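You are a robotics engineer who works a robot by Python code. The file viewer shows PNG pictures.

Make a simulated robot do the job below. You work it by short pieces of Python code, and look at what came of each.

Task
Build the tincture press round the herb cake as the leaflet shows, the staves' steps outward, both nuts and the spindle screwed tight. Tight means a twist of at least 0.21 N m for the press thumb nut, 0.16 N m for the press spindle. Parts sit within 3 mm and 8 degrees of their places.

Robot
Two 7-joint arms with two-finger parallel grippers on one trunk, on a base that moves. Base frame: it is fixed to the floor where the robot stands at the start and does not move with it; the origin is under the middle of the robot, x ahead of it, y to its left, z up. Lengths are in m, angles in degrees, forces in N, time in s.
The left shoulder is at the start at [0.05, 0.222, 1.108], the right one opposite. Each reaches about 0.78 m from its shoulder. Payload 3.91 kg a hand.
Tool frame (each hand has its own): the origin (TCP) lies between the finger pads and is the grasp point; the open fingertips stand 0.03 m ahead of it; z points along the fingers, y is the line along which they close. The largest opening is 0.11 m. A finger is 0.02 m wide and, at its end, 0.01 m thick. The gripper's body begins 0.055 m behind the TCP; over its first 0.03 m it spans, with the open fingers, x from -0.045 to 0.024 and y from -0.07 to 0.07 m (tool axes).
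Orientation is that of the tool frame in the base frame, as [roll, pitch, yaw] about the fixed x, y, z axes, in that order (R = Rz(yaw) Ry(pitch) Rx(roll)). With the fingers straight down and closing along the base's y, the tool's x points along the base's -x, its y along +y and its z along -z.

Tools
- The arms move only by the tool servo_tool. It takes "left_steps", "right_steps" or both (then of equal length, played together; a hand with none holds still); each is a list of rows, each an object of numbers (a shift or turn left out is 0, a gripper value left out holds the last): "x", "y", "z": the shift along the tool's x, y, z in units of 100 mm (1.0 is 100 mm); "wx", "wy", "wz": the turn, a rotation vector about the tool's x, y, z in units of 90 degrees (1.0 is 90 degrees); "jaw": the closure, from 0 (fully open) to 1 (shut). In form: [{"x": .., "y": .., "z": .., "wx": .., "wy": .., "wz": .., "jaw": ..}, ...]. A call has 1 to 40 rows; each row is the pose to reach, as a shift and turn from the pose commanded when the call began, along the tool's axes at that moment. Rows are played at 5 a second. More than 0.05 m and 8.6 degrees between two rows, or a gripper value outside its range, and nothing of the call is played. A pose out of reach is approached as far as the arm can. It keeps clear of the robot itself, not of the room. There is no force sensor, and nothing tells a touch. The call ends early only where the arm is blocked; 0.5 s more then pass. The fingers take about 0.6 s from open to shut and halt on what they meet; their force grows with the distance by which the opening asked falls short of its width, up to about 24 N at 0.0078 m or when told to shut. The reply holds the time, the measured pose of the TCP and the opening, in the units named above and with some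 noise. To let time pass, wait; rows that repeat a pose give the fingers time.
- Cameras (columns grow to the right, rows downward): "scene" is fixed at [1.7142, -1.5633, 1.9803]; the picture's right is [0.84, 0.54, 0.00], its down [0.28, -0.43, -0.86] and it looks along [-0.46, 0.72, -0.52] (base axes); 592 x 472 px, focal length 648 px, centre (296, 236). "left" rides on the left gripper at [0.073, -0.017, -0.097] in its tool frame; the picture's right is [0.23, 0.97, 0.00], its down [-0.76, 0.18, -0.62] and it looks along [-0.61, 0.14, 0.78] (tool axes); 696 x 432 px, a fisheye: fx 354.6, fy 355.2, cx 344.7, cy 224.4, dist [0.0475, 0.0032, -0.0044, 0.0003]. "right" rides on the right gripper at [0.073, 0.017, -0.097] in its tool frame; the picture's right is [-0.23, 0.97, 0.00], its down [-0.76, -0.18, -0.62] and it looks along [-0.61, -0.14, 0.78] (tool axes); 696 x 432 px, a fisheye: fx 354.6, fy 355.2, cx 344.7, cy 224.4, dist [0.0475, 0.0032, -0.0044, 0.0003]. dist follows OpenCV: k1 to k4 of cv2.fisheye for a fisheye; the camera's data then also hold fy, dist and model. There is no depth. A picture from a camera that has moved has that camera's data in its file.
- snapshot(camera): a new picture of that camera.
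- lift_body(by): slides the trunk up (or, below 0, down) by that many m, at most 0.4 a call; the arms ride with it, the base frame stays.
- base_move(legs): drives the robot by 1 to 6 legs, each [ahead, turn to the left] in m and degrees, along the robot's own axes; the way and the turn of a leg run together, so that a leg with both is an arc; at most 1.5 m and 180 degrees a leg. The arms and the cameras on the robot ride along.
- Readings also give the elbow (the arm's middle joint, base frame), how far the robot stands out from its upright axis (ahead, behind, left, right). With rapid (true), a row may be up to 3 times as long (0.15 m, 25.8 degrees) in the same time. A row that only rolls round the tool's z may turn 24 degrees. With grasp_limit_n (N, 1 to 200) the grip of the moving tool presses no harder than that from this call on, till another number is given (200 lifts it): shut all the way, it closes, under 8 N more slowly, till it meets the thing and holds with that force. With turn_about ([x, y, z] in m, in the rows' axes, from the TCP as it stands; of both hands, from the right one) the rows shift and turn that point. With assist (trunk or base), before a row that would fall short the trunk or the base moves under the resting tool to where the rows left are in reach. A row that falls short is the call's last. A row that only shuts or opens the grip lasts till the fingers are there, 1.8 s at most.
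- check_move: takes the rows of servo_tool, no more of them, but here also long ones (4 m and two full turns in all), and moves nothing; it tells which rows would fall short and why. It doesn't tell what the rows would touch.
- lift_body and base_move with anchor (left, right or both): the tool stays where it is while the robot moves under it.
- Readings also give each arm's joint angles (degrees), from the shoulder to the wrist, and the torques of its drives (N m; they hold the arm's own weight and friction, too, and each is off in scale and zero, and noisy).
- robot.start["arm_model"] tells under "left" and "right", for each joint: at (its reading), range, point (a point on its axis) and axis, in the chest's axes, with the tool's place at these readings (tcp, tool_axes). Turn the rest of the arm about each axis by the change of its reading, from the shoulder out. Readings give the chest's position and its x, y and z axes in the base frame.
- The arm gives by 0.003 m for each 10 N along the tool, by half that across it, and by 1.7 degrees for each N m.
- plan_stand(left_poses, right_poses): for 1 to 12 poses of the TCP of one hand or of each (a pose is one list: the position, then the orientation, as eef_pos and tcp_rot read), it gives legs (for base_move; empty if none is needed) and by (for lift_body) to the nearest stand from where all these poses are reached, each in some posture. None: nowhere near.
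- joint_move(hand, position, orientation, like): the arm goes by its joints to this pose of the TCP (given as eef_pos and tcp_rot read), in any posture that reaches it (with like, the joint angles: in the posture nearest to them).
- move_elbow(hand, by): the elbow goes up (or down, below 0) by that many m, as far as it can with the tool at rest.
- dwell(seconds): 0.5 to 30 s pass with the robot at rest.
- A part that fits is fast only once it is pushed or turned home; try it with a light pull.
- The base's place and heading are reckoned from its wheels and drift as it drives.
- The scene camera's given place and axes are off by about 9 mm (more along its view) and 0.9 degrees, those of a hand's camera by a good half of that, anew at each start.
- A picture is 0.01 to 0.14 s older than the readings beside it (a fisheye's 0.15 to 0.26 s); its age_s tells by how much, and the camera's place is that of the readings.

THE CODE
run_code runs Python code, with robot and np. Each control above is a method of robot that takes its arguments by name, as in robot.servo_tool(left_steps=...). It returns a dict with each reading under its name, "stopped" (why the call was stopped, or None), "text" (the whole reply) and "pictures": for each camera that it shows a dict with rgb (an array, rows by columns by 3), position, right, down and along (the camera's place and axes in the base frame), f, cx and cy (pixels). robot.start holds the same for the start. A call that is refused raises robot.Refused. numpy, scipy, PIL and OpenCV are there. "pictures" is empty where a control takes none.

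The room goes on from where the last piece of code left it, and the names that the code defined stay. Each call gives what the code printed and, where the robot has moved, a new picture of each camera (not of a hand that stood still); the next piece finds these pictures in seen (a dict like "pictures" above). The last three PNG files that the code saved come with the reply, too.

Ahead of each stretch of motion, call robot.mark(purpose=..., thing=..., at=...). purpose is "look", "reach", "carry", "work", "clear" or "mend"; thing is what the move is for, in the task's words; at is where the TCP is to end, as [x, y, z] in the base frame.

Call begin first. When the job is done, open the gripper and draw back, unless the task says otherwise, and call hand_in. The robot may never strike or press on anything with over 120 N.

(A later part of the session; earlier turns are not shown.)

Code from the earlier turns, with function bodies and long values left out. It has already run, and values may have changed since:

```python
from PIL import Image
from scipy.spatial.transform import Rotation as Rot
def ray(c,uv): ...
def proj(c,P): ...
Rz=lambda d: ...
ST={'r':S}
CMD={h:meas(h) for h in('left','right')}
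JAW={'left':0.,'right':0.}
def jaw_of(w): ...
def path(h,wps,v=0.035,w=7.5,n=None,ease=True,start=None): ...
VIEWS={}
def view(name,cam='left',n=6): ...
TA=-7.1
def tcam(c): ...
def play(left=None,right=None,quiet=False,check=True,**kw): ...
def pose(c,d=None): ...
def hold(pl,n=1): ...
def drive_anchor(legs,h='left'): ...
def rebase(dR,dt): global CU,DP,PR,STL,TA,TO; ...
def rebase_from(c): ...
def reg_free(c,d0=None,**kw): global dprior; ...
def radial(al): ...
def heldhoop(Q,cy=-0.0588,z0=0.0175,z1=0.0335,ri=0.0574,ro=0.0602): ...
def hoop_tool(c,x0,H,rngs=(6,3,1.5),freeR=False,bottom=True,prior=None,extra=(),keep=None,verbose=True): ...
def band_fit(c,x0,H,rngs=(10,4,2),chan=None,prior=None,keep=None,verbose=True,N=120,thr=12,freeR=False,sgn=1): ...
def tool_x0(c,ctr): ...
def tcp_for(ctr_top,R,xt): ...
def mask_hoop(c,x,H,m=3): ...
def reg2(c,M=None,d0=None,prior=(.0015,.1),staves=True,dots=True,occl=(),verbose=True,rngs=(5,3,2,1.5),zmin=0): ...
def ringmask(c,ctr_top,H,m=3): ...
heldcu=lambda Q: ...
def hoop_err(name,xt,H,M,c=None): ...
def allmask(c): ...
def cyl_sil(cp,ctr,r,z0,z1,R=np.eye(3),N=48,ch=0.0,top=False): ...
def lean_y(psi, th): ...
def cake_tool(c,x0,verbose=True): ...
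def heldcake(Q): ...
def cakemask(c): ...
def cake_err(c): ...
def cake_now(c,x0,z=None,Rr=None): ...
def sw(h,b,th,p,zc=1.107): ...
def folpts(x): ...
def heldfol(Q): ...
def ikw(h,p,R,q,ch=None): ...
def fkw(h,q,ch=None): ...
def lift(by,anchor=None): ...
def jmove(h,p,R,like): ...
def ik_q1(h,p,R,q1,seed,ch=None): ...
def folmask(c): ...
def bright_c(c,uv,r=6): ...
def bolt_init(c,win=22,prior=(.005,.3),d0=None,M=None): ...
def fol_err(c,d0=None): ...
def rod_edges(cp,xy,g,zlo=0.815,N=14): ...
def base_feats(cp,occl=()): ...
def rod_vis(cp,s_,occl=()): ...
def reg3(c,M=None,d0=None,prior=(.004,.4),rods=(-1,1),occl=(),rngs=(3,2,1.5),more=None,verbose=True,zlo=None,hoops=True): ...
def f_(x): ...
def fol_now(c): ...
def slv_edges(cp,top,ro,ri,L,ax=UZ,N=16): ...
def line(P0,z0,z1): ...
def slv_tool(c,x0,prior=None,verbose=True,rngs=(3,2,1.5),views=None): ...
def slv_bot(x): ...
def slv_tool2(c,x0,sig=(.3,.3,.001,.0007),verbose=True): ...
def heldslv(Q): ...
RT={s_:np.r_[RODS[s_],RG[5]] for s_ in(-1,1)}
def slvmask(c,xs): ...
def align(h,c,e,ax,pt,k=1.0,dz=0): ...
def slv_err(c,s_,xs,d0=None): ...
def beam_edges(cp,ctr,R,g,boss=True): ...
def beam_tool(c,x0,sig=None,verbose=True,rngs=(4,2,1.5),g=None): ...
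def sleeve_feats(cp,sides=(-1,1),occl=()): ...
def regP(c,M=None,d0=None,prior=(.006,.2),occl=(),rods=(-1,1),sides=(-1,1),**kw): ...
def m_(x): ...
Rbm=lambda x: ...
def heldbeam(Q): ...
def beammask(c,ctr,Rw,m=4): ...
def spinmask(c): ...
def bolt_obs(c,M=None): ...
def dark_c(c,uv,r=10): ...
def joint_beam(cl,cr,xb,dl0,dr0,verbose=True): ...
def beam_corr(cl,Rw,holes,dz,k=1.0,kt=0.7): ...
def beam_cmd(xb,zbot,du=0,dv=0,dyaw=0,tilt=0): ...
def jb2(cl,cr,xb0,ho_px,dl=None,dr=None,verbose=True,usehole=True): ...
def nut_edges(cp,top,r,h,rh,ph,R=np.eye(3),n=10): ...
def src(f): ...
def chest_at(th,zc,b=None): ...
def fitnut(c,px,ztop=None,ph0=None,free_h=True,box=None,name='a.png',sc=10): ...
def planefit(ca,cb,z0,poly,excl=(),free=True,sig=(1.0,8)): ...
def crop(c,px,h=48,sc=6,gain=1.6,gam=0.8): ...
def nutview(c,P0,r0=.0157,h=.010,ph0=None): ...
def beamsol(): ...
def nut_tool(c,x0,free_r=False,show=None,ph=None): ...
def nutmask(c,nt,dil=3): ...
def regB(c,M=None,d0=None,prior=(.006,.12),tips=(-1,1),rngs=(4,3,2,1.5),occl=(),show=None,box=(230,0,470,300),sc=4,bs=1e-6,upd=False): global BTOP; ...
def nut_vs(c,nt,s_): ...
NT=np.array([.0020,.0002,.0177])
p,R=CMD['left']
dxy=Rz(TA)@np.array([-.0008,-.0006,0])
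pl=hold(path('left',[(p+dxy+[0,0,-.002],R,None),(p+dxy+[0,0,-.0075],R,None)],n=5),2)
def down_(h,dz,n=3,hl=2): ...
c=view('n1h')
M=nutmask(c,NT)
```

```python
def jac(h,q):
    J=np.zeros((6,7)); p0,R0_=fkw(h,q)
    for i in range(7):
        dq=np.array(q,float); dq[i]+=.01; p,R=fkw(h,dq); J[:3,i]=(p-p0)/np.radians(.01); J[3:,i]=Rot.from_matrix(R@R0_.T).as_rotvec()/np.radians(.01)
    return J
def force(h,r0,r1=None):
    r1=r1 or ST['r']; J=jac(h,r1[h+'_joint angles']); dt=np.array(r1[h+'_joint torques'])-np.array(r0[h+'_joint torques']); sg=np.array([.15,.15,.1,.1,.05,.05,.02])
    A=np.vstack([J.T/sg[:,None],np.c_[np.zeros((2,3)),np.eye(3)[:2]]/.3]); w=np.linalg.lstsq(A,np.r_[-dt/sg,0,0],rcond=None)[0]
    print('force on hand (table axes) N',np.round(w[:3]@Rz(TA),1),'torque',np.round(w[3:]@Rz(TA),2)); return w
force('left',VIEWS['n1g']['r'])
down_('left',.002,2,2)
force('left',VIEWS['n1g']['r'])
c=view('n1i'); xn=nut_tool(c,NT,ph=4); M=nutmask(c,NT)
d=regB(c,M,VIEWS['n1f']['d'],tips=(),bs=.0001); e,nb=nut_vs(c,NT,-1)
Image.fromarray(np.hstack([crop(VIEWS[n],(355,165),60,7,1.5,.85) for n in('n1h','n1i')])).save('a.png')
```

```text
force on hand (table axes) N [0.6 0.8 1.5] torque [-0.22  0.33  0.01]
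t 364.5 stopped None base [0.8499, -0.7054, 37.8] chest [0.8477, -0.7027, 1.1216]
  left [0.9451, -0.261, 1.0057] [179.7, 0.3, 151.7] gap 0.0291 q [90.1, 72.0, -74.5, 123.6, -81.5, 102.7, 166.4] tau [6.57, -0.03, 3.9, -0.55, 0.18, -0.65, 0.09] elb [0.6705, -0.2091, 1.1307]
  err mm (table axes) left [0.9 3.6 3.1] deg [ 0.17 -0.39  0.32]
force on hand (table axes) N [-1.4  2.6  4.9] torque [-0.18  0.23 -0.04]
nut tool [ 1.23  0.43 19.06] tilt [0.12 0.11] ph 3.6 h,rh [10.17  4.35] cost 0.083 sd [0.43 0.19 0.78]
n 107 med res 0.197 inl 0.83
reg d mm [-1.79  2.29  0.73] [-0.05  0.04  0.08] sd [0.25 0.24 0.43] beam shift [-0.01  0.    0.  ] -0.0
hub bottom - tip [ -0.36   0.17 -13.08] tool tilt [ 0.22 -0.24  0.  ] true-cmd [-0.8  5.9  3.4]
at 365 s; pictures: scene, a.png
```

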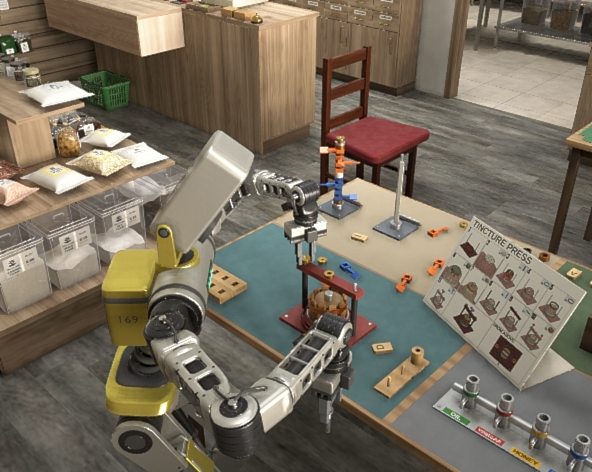

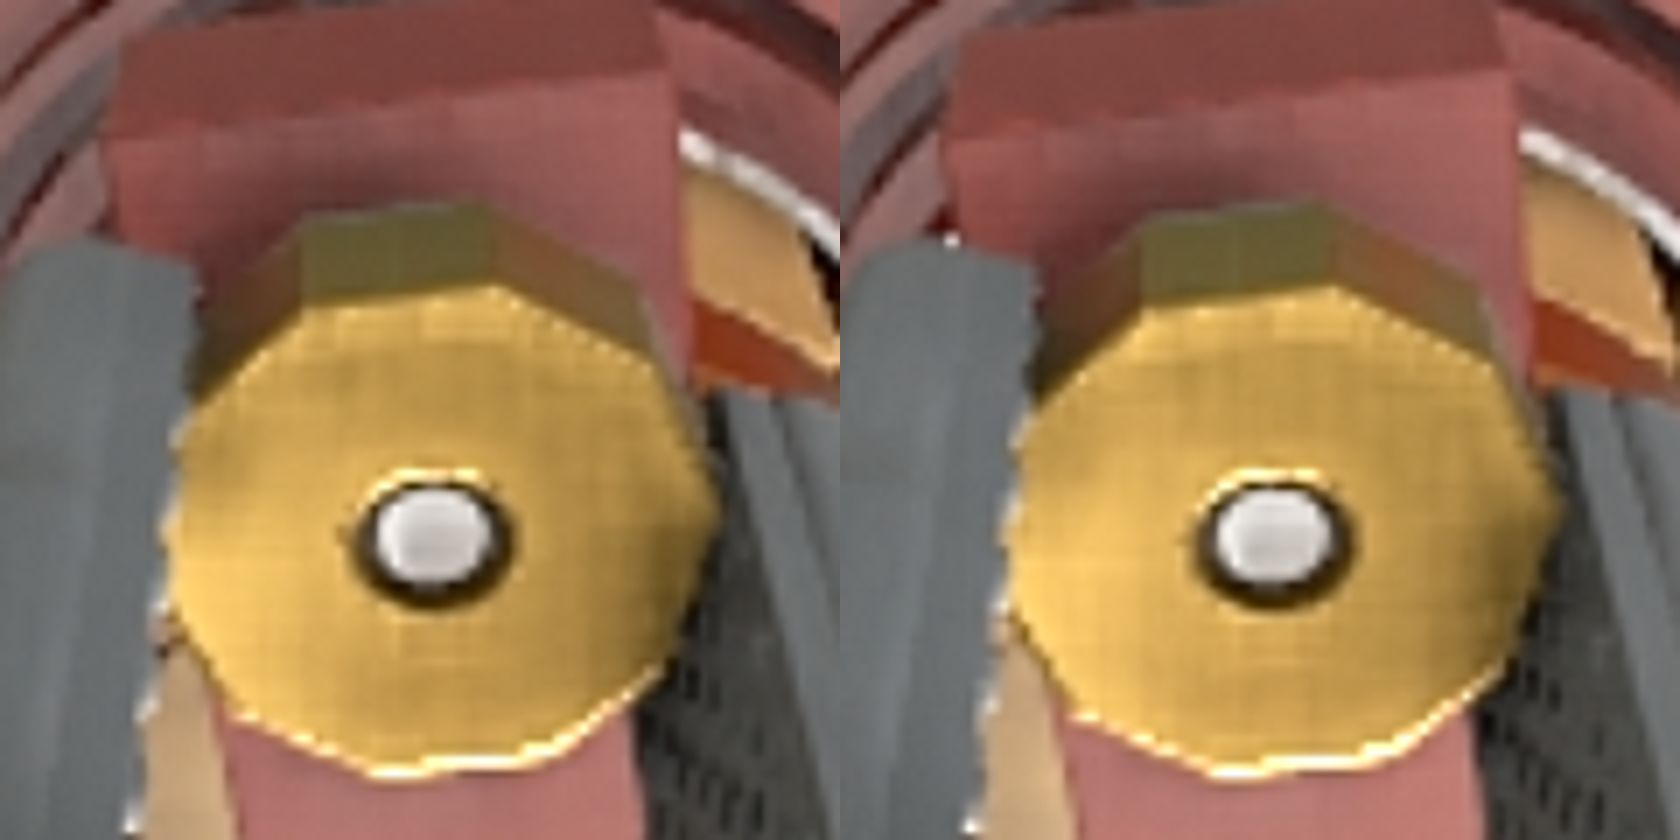

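```python
def roll(h,deg,dz=0,ctr=(0,0,0),step=20,jaw=None,start=None,shift=np.zeros(3),ease=True,j0=None):
    """clockwise from above by deg about the tool's z through ctr (tool)"""
    p,R=start or CMD[h]; ctr=np.array(ctr,float)*[1,1,0]; N=max(1,int(np.ceil(abs(deg)/step))); sp=np.ones(N)
    if ease and N>=3:
        N+=1; sp=np.ones(N); sp[0]=.55; sp[-1]=.45
    ts=np.cumsum(sp)/sp.sum(); out=[]; j0=JAW[h] if j0 is None else j0
    for t in ts:
        Rn=R@Rz(deg*t); out.append((p+R@ctr-Rn@ctr+np.array([0,0,-dz*t])+shift*t,Rn,j0 if jaw is None else jaw))
    return out
def psi(R): x=R[:,0]@Rz(TA); return (np.degrees(np.arctan2(x[1],x[0]))+180)%360
def tipz(c,nt,px=None):
    """rod tip above the nut's top (mm), from the parallax"""
    ct=tcam(c); px=px if px is not None else bright_c(c,tuple(np.round(proj(ct,nt)[0]).astype(int)),9); d=ray(ct,px)[0]; t=(nt[0]-ct['position'][0])/d[0]; q=ct['position']+t*d
    return round(float((nt[2]-q[2])*1000),2),np.round(px,1)
NT=np.array([.0014,.0003,.0187])
print(psi(CMD['left'][1]),tipz(VIEWS['n1i'],NT))
robot.mark(purpose='work',thing='press thumb nut',at=[float(v) for v in np.r_[RT[-1][:2],1.0]])
pl=hold(roll('left',120,.0003,NT,step=15),1); print(psi(pl[-1][1]))
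play(left=pl); force('left',VIEWS['n1g']['r'])
c=view('n1j'); xn=nut_tool(c,NT); M=nutmask(c,NT)
d=regB(c,M,VIEWS['n1i']['d'],tips=(),bs=.0001,show='b.png',box=(150,0,560,320),sc=3); e,nb=nut_vs(c,NT,-1); print(tipz(c,NT))
Image.fromarray(np.hstack([crop(VIEWS[n],(355,165),60,7,1.5,.85) for n in('n1i','n1j')])).save('a.png')
```

```text
338.0 (-2.4, array([356., 180.]))
218.0
t 366.7 stopped None base [0.8499, -0.7054, 37.8] chest [0.8492, -0.7025, 1.1256]
  left [0.9413, -0.2612, 1.0049] [179.8, -0.5, 31.9] gap 0.0291 q [85.0, 72.6, -69.3, 124.3, -82.4, 103.6, 46.3] tau [6.27, -0.34, 4.4, -0.89, -0.2, -0.96, 0.0] elb [0.6622, -0.2112, 1.1209]
  err mm (table axes) left [-0.4  2.7  2.6] deg [ 0.15 -0.52  0.52]
force on hand (table axes) N [-3.   1.   5.4] torque [-0.23  0.33  0.05]
nut tool [ 2.22  0.03 18.01] tilt [ 0.32 -0.04] ph 4.3 h,rh [10.16  4.11] cost 0.073 sd [0.36 0.15 0.62]
n 39 med res 0.575 inl 0.54
reg d mm [-2.87  3.85  5.58] [ 0.02 -0.02 -0.01] sd [0.34 0.33 0.62] beam shift [ 0.  0. -0.] 0.0
hub bottom - tip [-1.7   1.29 -9.23] tool tilt [ 0.25 -0.49  0.  ] true-cmd [-2.9  7.1  8.6]
(-0.99, array([356.2, 182. ]))
at 367 s; pictures: scene, left, b.png, a.png
```

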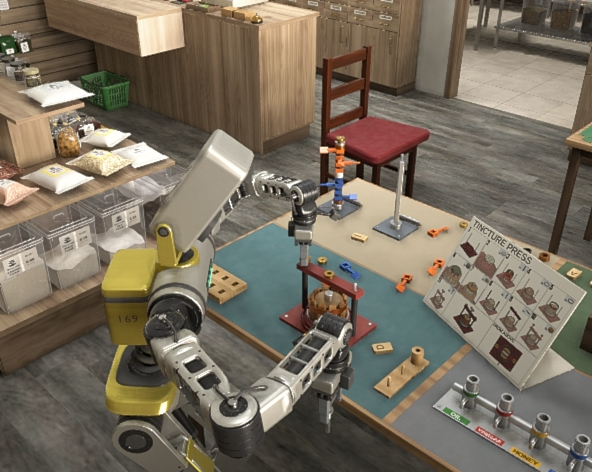

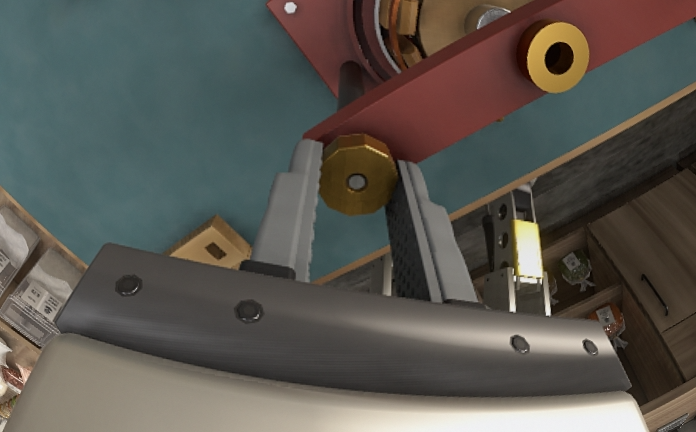

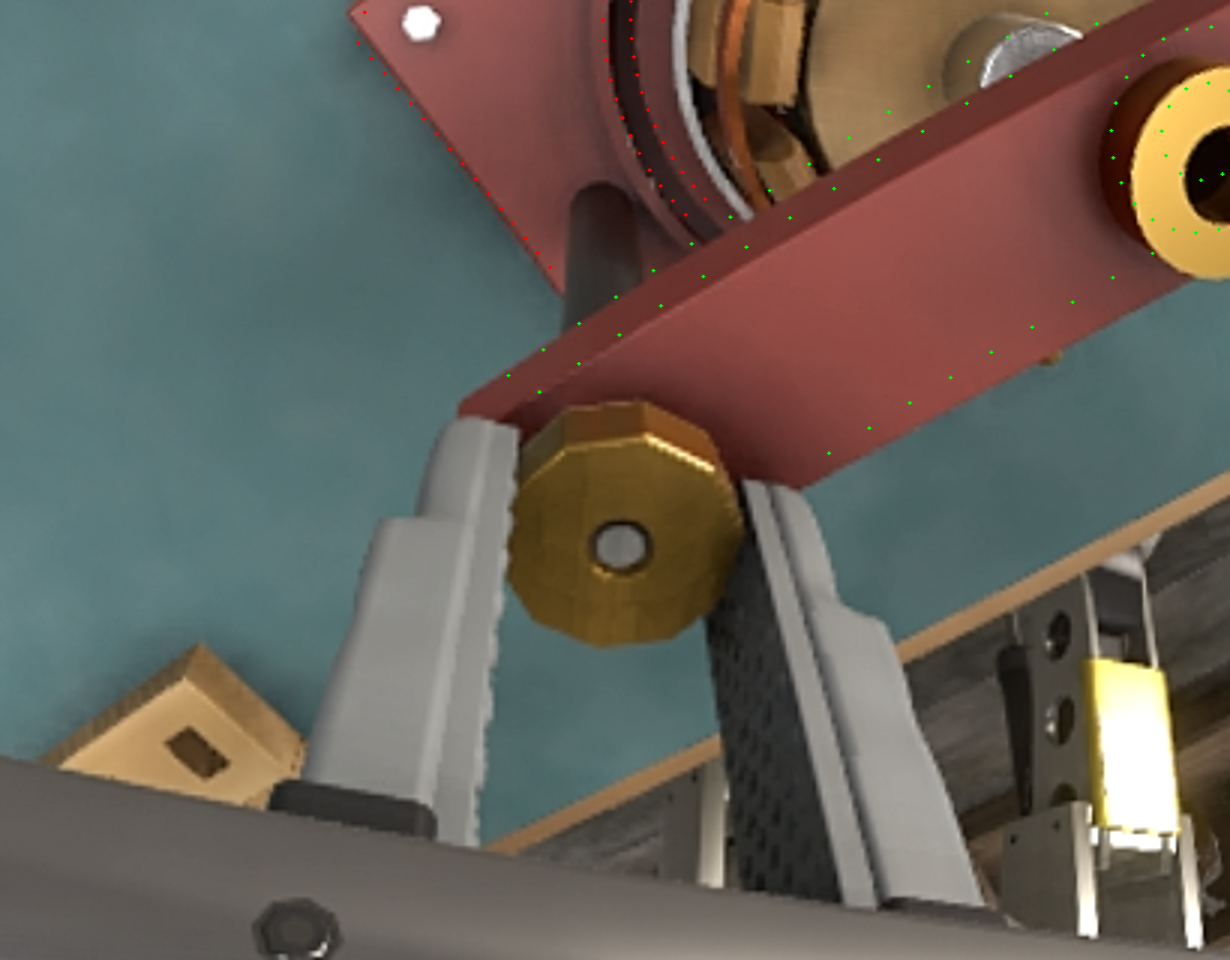

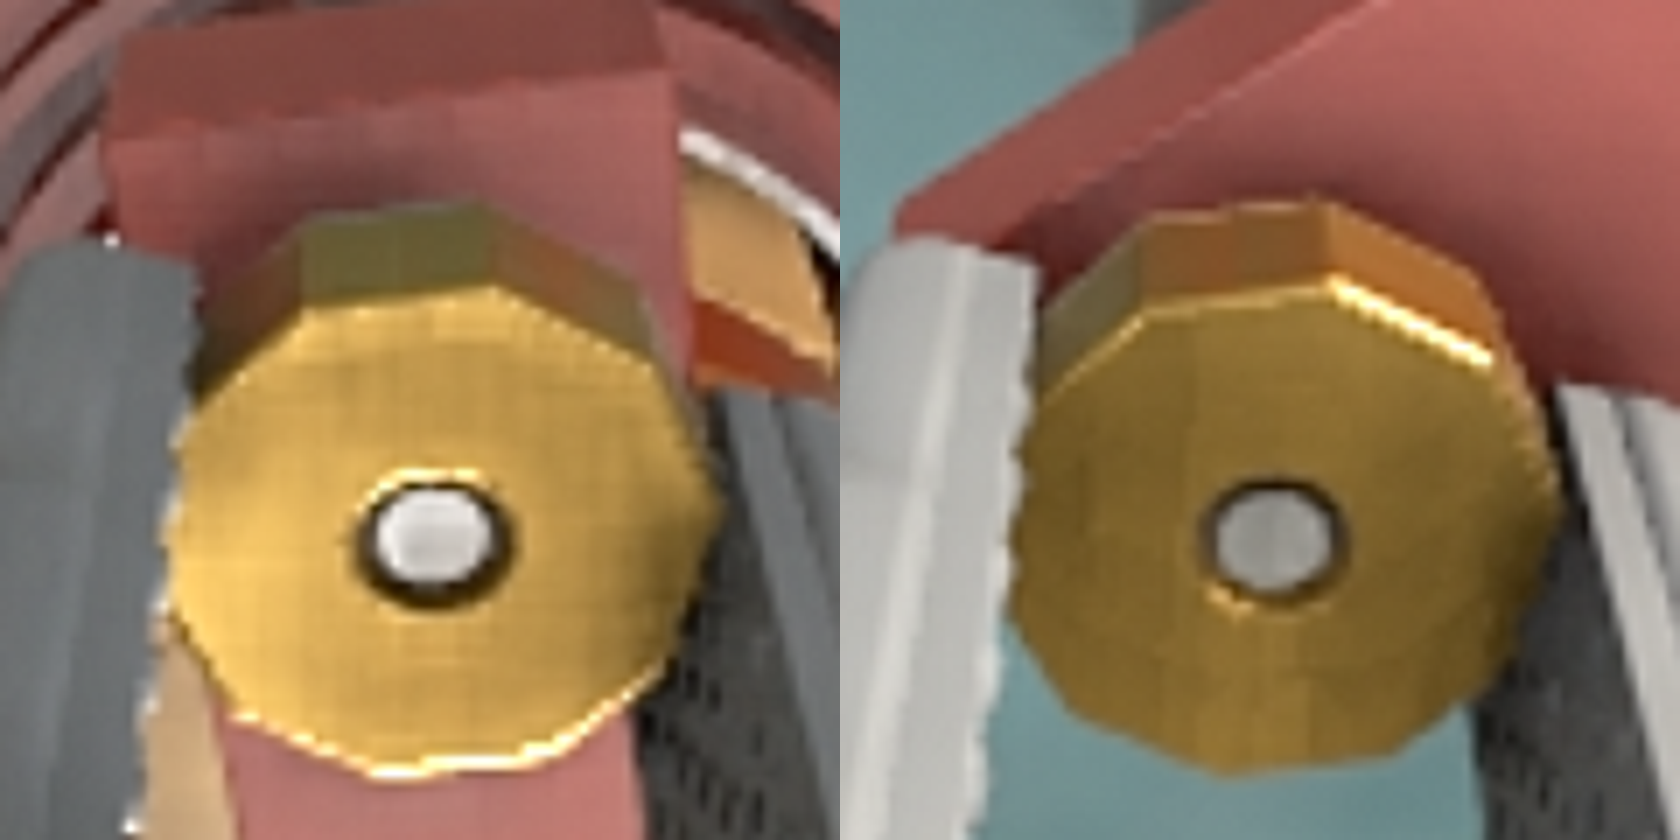

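```python
c=VIEWS['n1j']; d0=VIEWS['n1i']['d'].copy(); d0[5]+=np.radians(4)
d=regB(c,M,d0,prior=(.004,3),tips=(),bs=.0001,rngs=(8,5,3,2,1.5)); nut_vs(c,NT,-1)
pl=hold(roll('left',210,.0012,NT,step=22),2); print(psi(pl[-1][1]),len(pl))
play(left=pl); force('left',VIEWS['n1g']['r'])
c=view('n1k'); xn=nut_tool(c,NT); M=nutmask(c,NT)
d=regB(c,M,VIEWS['n1i']['d'],prior=(.004,.5),tips=(),bs=.0001,show='b.png',box=(150,0,560,320),sc=3); e,nb=nut_vs(c,NT,-1); print(tipz(c,NT))
Image.fromarray(np.hstack([crop(VIEWS[n],(355,165),60,7,1.5,.85) for n in('n1j','n1k')])).save('a.png')
```

```text
n 126 med res 0.155 inl 0.88
reg d mm [-0.62  1.64 -0.8 ] [0.09 0.27 3.56] sd [0.23 0.21 0.26] beam shift [0. 0. 0.] 0.01
hub bottom - tip [  0.33  -0.78 -15.62] tool tilt [ 0.34 -0.18  0.  ] true-cmd [-0.6  4.9  2.2]
8.0 13
Traceback (most recent call last):
  File "code220", line 5, in <module>
    play(left=pl); force('left',VIEWS['n1g']['r'])
    ~~~~^^^^^^^^^
  File "code53", line 13, in play
    if 'every row is in reach' not in t: raise RuntimeError('check: '+t)
                                         ^^^^^^^^^^^^^^^^^^^^^^^^^^^^^^^
RuntimeError: check: left hand would fall short: row 10, 11, 12, 13 (row 10: joint 3, 7 at its end (1 is at the shoulder); short by 0.002 m and 26.0 degrees; another posture of the arm reaches the last pose; with assist the robot looks for a place from which the rows are in reach)
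at 367 s; pictures: scene
```

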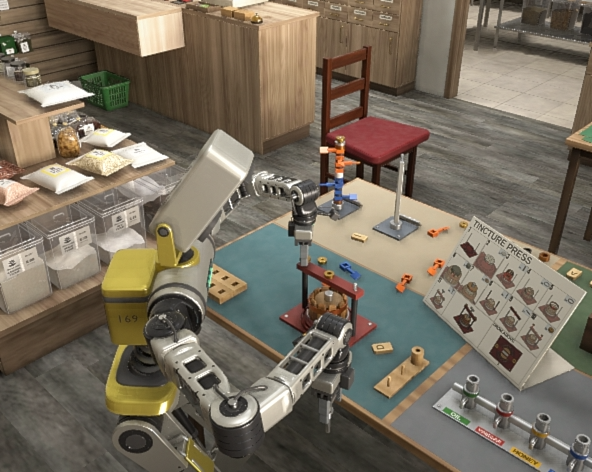

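```python
def rows(h,poses,start=None):
    p0,R0_=start or CMD[h]; out=[]; wp=np.zeros(3)
    for p,R,j in poses:
        d=R0_.T@(p-p0)*10; w=Rot.from_matrix(R0_.T@R).as_rotvec(); a=np.linalg.norm(w)
        if a>1e-6: w=min((w/a*(a+k*2*np.pi) for k in(-1,0,1)),key=lambda v:np.linalg.norm(v-wp))
        wp=w; w=w/(np.pi/2)
        out.append(dict(x=float(d[0]),y=float(d[1]),z=float(d[2]),wx=float(w[0]),wy=float(w[1]),wz=float(w[2]),jaw=float(np.clip(j,0,1))))
    return out
pl=hold(roll('left',210,.0012,NT,step=22),2); print([round(r_['wz'],2) for r_ in rows('left',pl)])
play(left=pl); force('left',VIEWS['n1g']['r'])
c=view('n1k'); xn=nut_tool(c,NT); M=nutmask(c,NT)
d=regB(c,M,VIEWS['n1i']['d'],prior=(.004,.5),tips=(),bs=.0001,show='b.png',box=(150,0,560,320),sc=3); e,nb=nut_vs(c,NT,-1); print(tipz(c,NT))
Image.fromarray(np.hstack([crop(VIEWS[n],(355,165),60,7,1.5,.85) for n in('n1j','n1k')])).save('a.png')
```

```text
[0.13, 0.36, 0.6, 0.83, 1.06, 1.29, 1.53, 1.76, 2.0, 2.23, 2.33, 2.33, 2.33]
t 369.3 stopped None base [0.8499, -0.7055, 37.8] chest [0.8485, -0.7017, 1.1237]
  left [0.9446, -0.26, 1.0041] [-180.0, 0.6, -178.0] gap 0.0291 q [82.7, 71.5, -66.6, 123.5, -82.9, 104.5, -163.4] tau [6.37, 0.37, 4.1, -0.91, 0.07, -0.69, 0.01] elb [0.6684, -0.2097, 1.1174]
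  err mm (table axes) left [0.  3.8 3. ] deg [ 0.09 -0.59  0.62]
force on hand (table axes) N [-0.3  1.1  5.1] torque [-0.01  0.52  0.04]
nut tool [ 1.27  0.19 18.46] tilt [0.21 0.2 ] ph 4.1 h,rh [10.24  4.27] cost 0.054 sd [0.35 0.14 0.62]
n 116 med res 0.157 inl 0.83
reg d mm [-1.52  1.9  -0.05] [-0.    0.14  0.44] sd [0.21 0.24 0.38] beam shift [ 0.01 -0.01  0.  ] -0.0
hub bottom - tip [  0.48   0.36 -16.22] tool tilt [ 0.16 -0.4   0.  ] true-cmd [-0.6  6.3  2.8]
(-0.29, array([356.6, 183. ]))
at 369 s; pictures: scene, left, b.png, a.png
```

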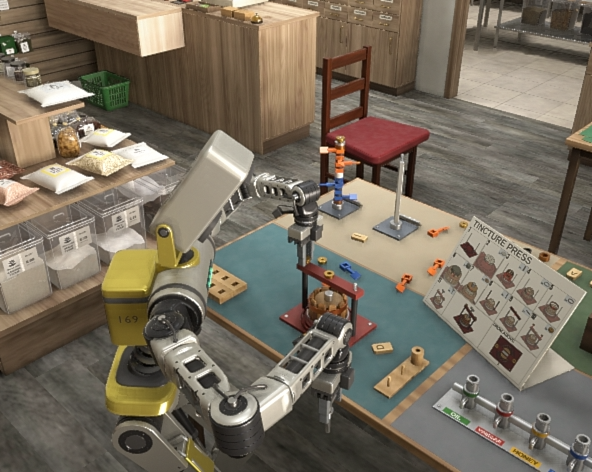

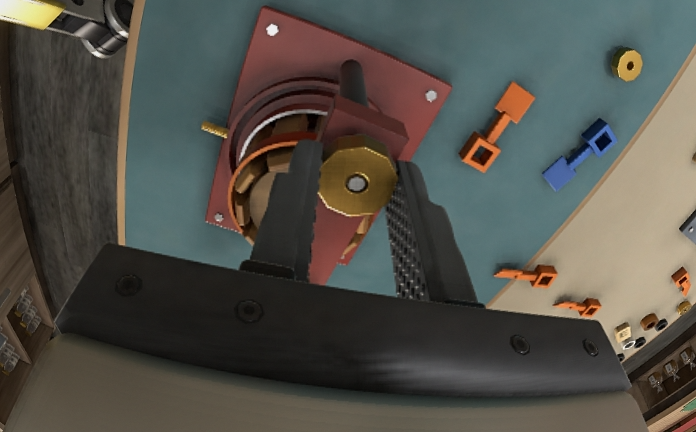

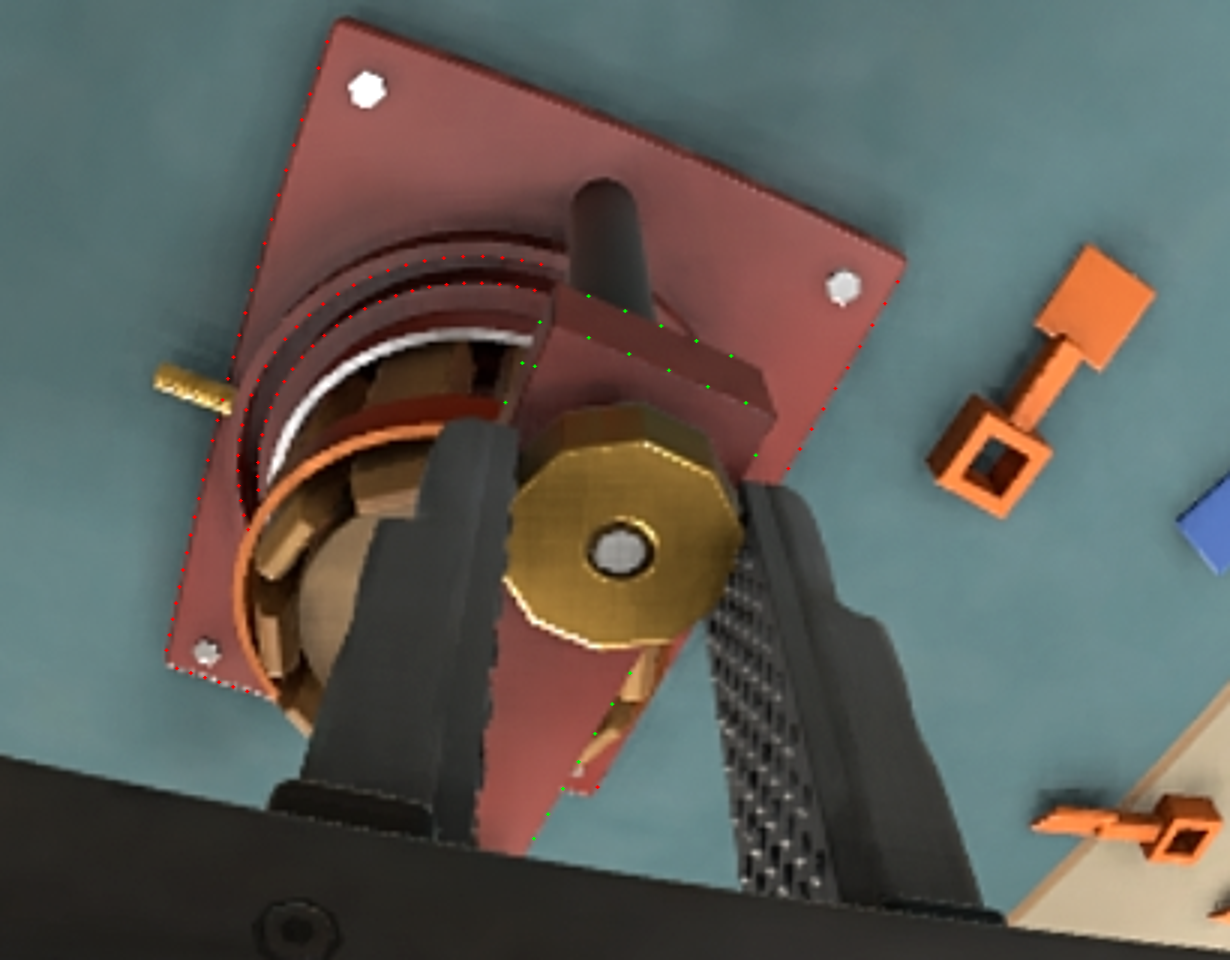

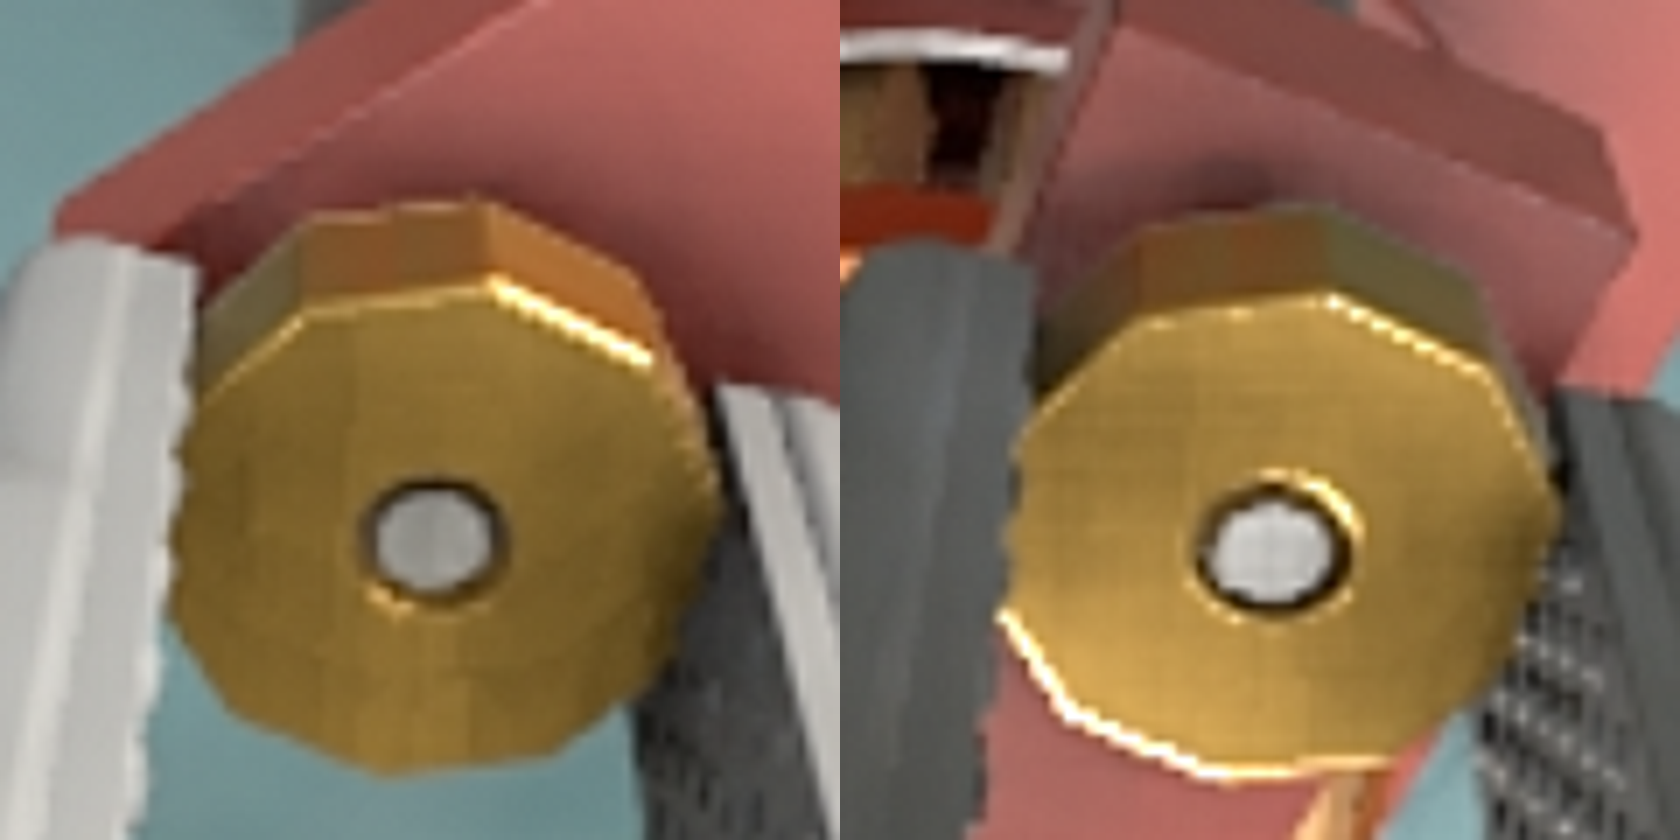

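```python
def restroke(h,back,fwd,dz,wopen,shift=np.zeros(3),step=23,Rfix=None,hl=2,ctr=(0,0,0)):
    p,R=CMD[h]; jo=jaw_of(wopen); pl=[(p,R,jo)]
    pl+=roll(h,-back,0,ctr,step,jo,start=(p,R),shift=shift); p1,R1,_=pl[-1]
    pl+=[(p1,R1,1.0)]
    if fwd: pl+=roll(h,fwd,dz,ctr,step,1.0,start=(p1,R1))
    return hold(pl,hl)
def nutrep(name,s_,ref,r0,nt=None,prev=None):
    global NT
    c=view(name); xn=nut_tool(c,NT if nt is None else nt); NT=xn[:3]; M=nutmask(c,NT)
    d=regB(c,M,VIEWS[ref]['d'],prior=(.004,.5),tips=(),bs=.0001); p,R=pose(c); top=p+R@NT
    print('nut top',np.round((top-RT[s_])@Rz(TA)*1000,2),'true-cmd',np.round((p-c['cmd'][0])@Rz(TA)*1000,1),'tip over top',tipz(c,NT)); force('left',VIEWS[r0]['r'])
    Image.fromarray(np.hstack([crop(VIEWS[n],(355,165),60,7,1.5,.85) for n in(prev or ref,name)])).save('a.png'); return c
p,R=CMD['left']; sh=R@(NT*[1,1,0])+[0,0,.0030]
pl=restroke('left',326,326,.0015,.042,sh); print(len(pl))
play(left=pl)
c=nutrep('n1l',-1,'n1k','n1g',np.array([0,.0003,.020]))
```

```text
36
t 377.5 stopped None base [0.8499, -0.7055, 37.8] chest [0.849, -0.7014, 1.1237]
  left [0.9442, -0.26, 1.0037] [179.8, 0.5, -178.2] gap 0.0291 q [81.6, 71.6, -65.3, 123.8, -83.1, 104.7, -163.6] tau [7.5, 1.8, 4.6, -0.76, 0.3, 0.13, 0.09] elb [0.6673, -0.208, 1.1149]
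  err mm (table axes) left [1.1 3.6 1.1] deg [ 0.27 -0.47  0.42]
nut tool [ 1.13  0.27 18.63] tilt [0.1  0.16] ph 14.1 h,rh [10.19  4.21] cost 0.09 sd [0.4  0.16 0.72]
n 116 med res 0.199 inl 0.84
reg d mm [-1.21  1.79 -0.38] [-0.14  0.12  0.12] sd [0.22 0.27 0.42] beam shift [ 0.01 -0.01  0.01] 0.0
nut top [ 0.28  0.32 -1.12] true-cmd [0.4 6.2 0.7] tip over top (1.18, array([354.1, 185.2]))
force on hand (table axes) N [5.  1.9 1. ] torque [-0.03  0.66 -0.04]
at 378 s; pictures: scene, a.png
```

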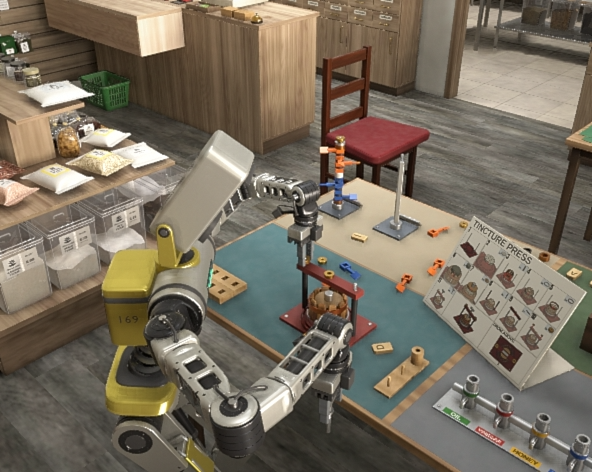

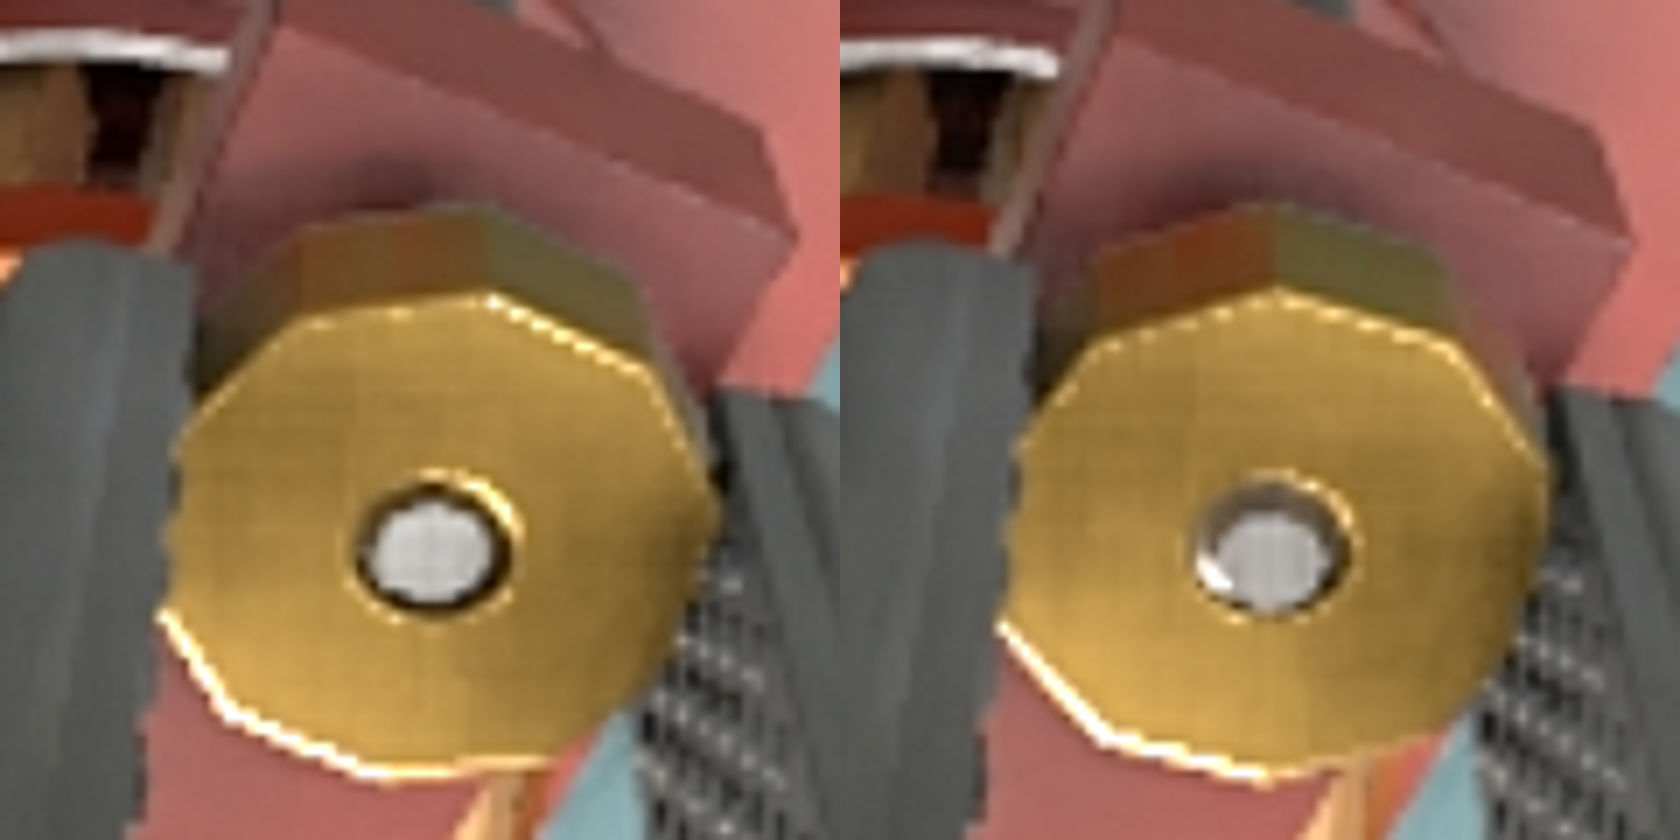

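```python
sh=Rz(TA)@np.array([-.0007,0,0])+[0,0,.0012]
pl=restroke('left',326,326,.0015,.042,sh); print(len(pl))
play(left=pl,grasp_limit_n=14)
c=nutrep('n1m',-1,'n1k','n1g',np.array([0,.0003,.020]),'n1l')
```

```text
36
t 386.1 stopped None base [0.8499, -0.7055, 37.8] chest [0.849, -0.7014, 1.1234]
  left [0.9435, -0.2591, 1.0033] [179.9, 0.7, -178.6] gap 0.0292 q [82.1, 71.9, -65.9, 124.0, -83.0, 104.5, -164.1] tau [7.23, 1.56, 4.45, -0.61, 0.28, 0.16, 0.08] elb [0.6677, -0.2098, 1.1162]
  err mm (table axes) left [1.  4.5 1. ] deg [ 0.2  -0.68  0.02]
nut tool [ 0.12  0.24 20.06] tilt [0.12 0.35] ph 23.7 h,rh [10.18  4.25] cost 0.088 sd [0.38 0.16 0.69]
n 116 med res 0.186 inl 0.8
reg d mm [-1.33  1.05  0.68] [-0.01  0.12  0.54] sd [0.23 0.26 0.44] beam shift [ 0.01 -0.    0.01] 0.0
nut top [ 0.38 -0.03 -2.03] true-cmd [0.2 5.6 1.5] tip over top (1.98, array([354.2, 186.7]))
force on hand (table axes) N [4.5 2.3 1.6] torque [-0.14  0.54 -0.03]
at 386 s; pictures: scene, a.png
```

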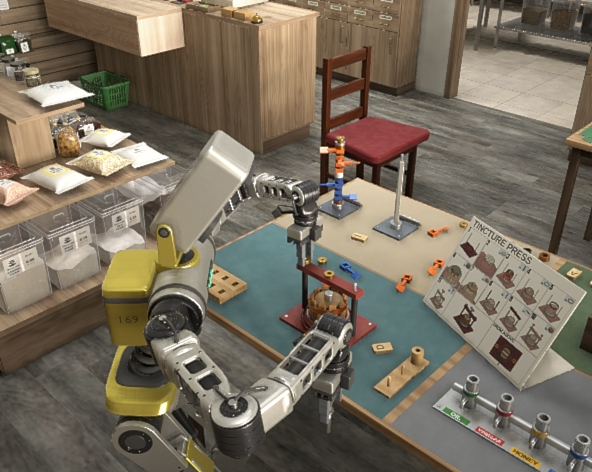

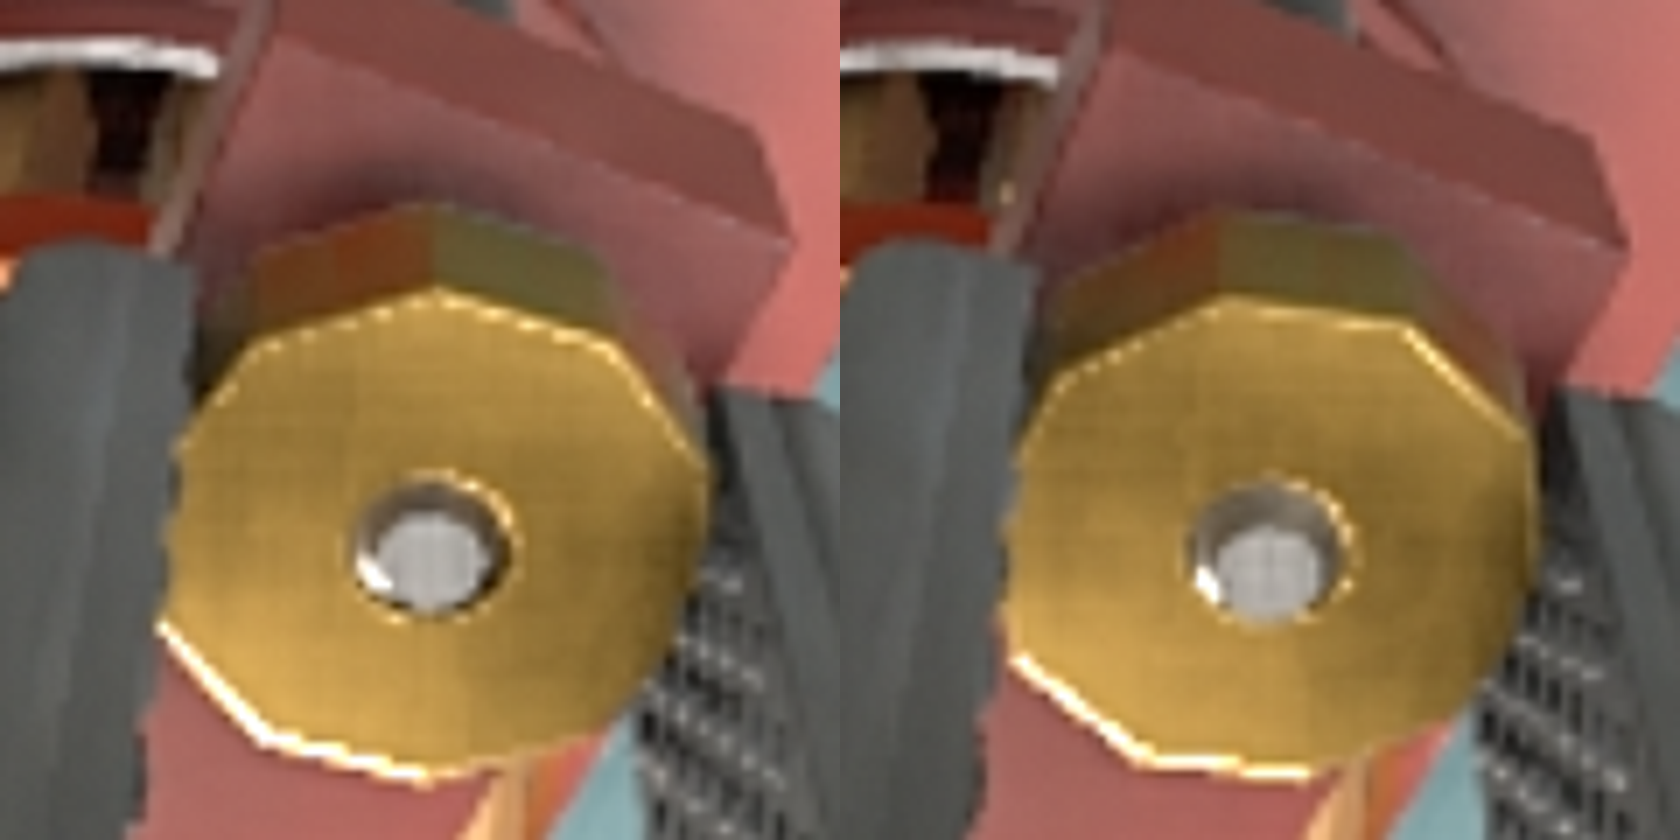

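```python
pl=restroke('left',326,326,.0011,.042,np.zeros(3)); print(len(pl))
play(left=pl)
c=nutrep('n1n',-1,'n1k','n1g',np.array([0,.0003,.020]),'n1m')
```

```text
36
t 394.5 stopped None base [0.8499, -0.7055, 37.8] chest [0.8474, -0.7024, 1.1231]
  left [0.9438, -0.2602, 1.002] [180.0, 0.3, -178.2] gap 0.0292 q [82.5, 71.7, -66.6, 123.8, -82.9, 104.7, -163.6] tau [7.69, 0.9, 4.92, -1.07, -0.11, -0.26, 0.12] elb [0.6688, -0.2096, 1.1165]
  err mm (table axes) left [1.4 3.4 0.8] deg [ 0.04 -0.3   0.42]
nut tool [-0.16  0.18 19.25] tilt [0.09 0.16] ph 31.3 h,rh [10.26  4.22] cost 0.082 sd [0.41 0.15 0.74]
n 108 med res 0.186 inl 0.83
reg d mm [-1.43  1.59  0.21] [0.05 0.16 0.18] sd [0.22 0.26 0.42] beam shift [ 0.01 -0.    0.  ] 0.0
nut top [ 0.22 -0.08 -2.75] true-cmd [-0.1  5.6  1.1] tip over top (3.28, array([353.3, 190.1]))
force on hand (table axes) N [1.  0.9 1. ] torque [-0.19  0.35 -0.07]
at 395 s; pictures: scene, a.png
```

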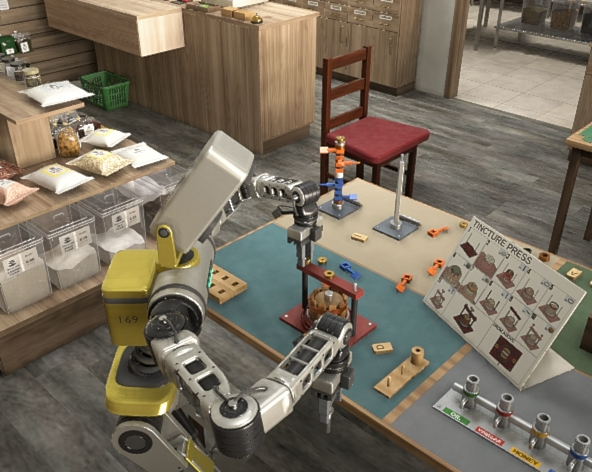

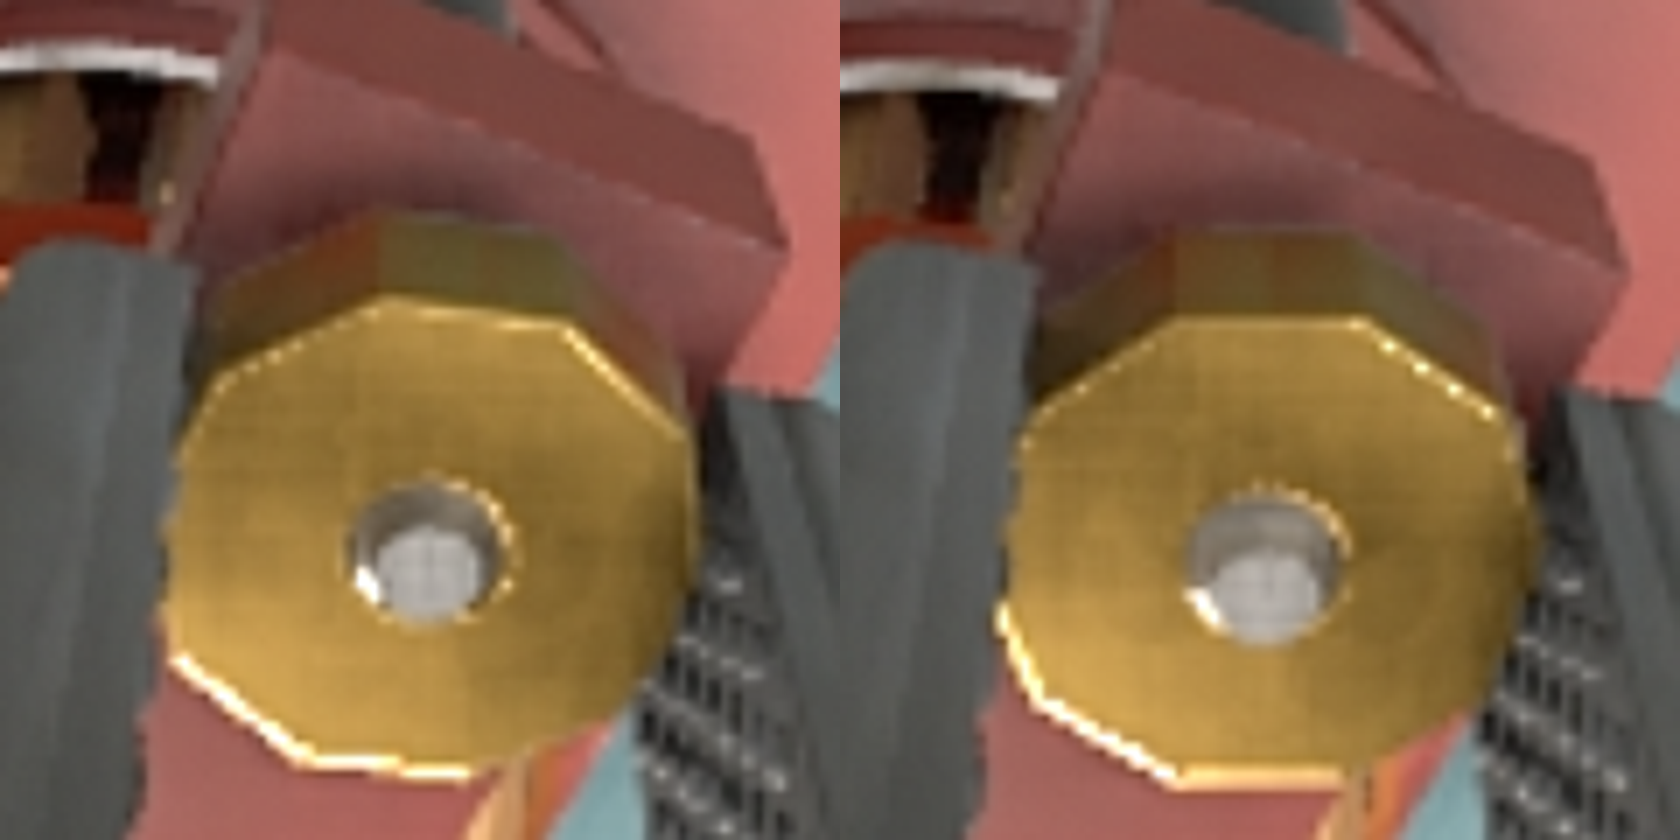

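```python
pl=restroke('left',326,150,.0005,.042,np.array([0,0,.0005])); print(len(pl))
play(left=pl)
c=nutrep('n1o',-1,'n1k','n1g',np.array([0,.0003,.020]),'n1n')
```

```text
28
t 401.3 stopped None base [0.8499, -0.7054, 37.8] chest [0.8491, -0.701, 1.1232]
  left [0.9434, -0.2596, 1.0021] [-179.9, -0.3, -2.3] gap 0.0292 q [85.0, 72.3, -69.6, 123.9, -82.5, 103.6, 12.0] tau [7.7, 0.26, 5.17, -0.84, 0.08, -0.51, -0.01] elb [0.6687, -0.2109, 1.1216]
  err mm (table axes) left [0.9 4.  0.9] deg [ 0.12 -0.29  0.32]
nut tool [ 0.92 -0.07 18.83] tilt [ 0.09 -0.02] ph 5.1 h,rh [10.15  3.95] cost 0.078 sd [0.38 0.16 0.66]
n 62 med res 0.134 inl 0.79
reg d mm [0.65 1.74 1.31] [ 0.24  0.23 -0.06] sd [1.19 0.29 0.41] beam shift [-0. -0.  0.] 0.0
nut top [ 2.26  0.42 -1.38] true-cmd [1.1 6.1 2.1] tip over top (-3.26, array([357., 180.]))
force on hand (table axes) N [-0.4  1.7  0.4] torque [-0.14  0.31  0.06]
at 401 s; pictures: scene, left, a.png
```

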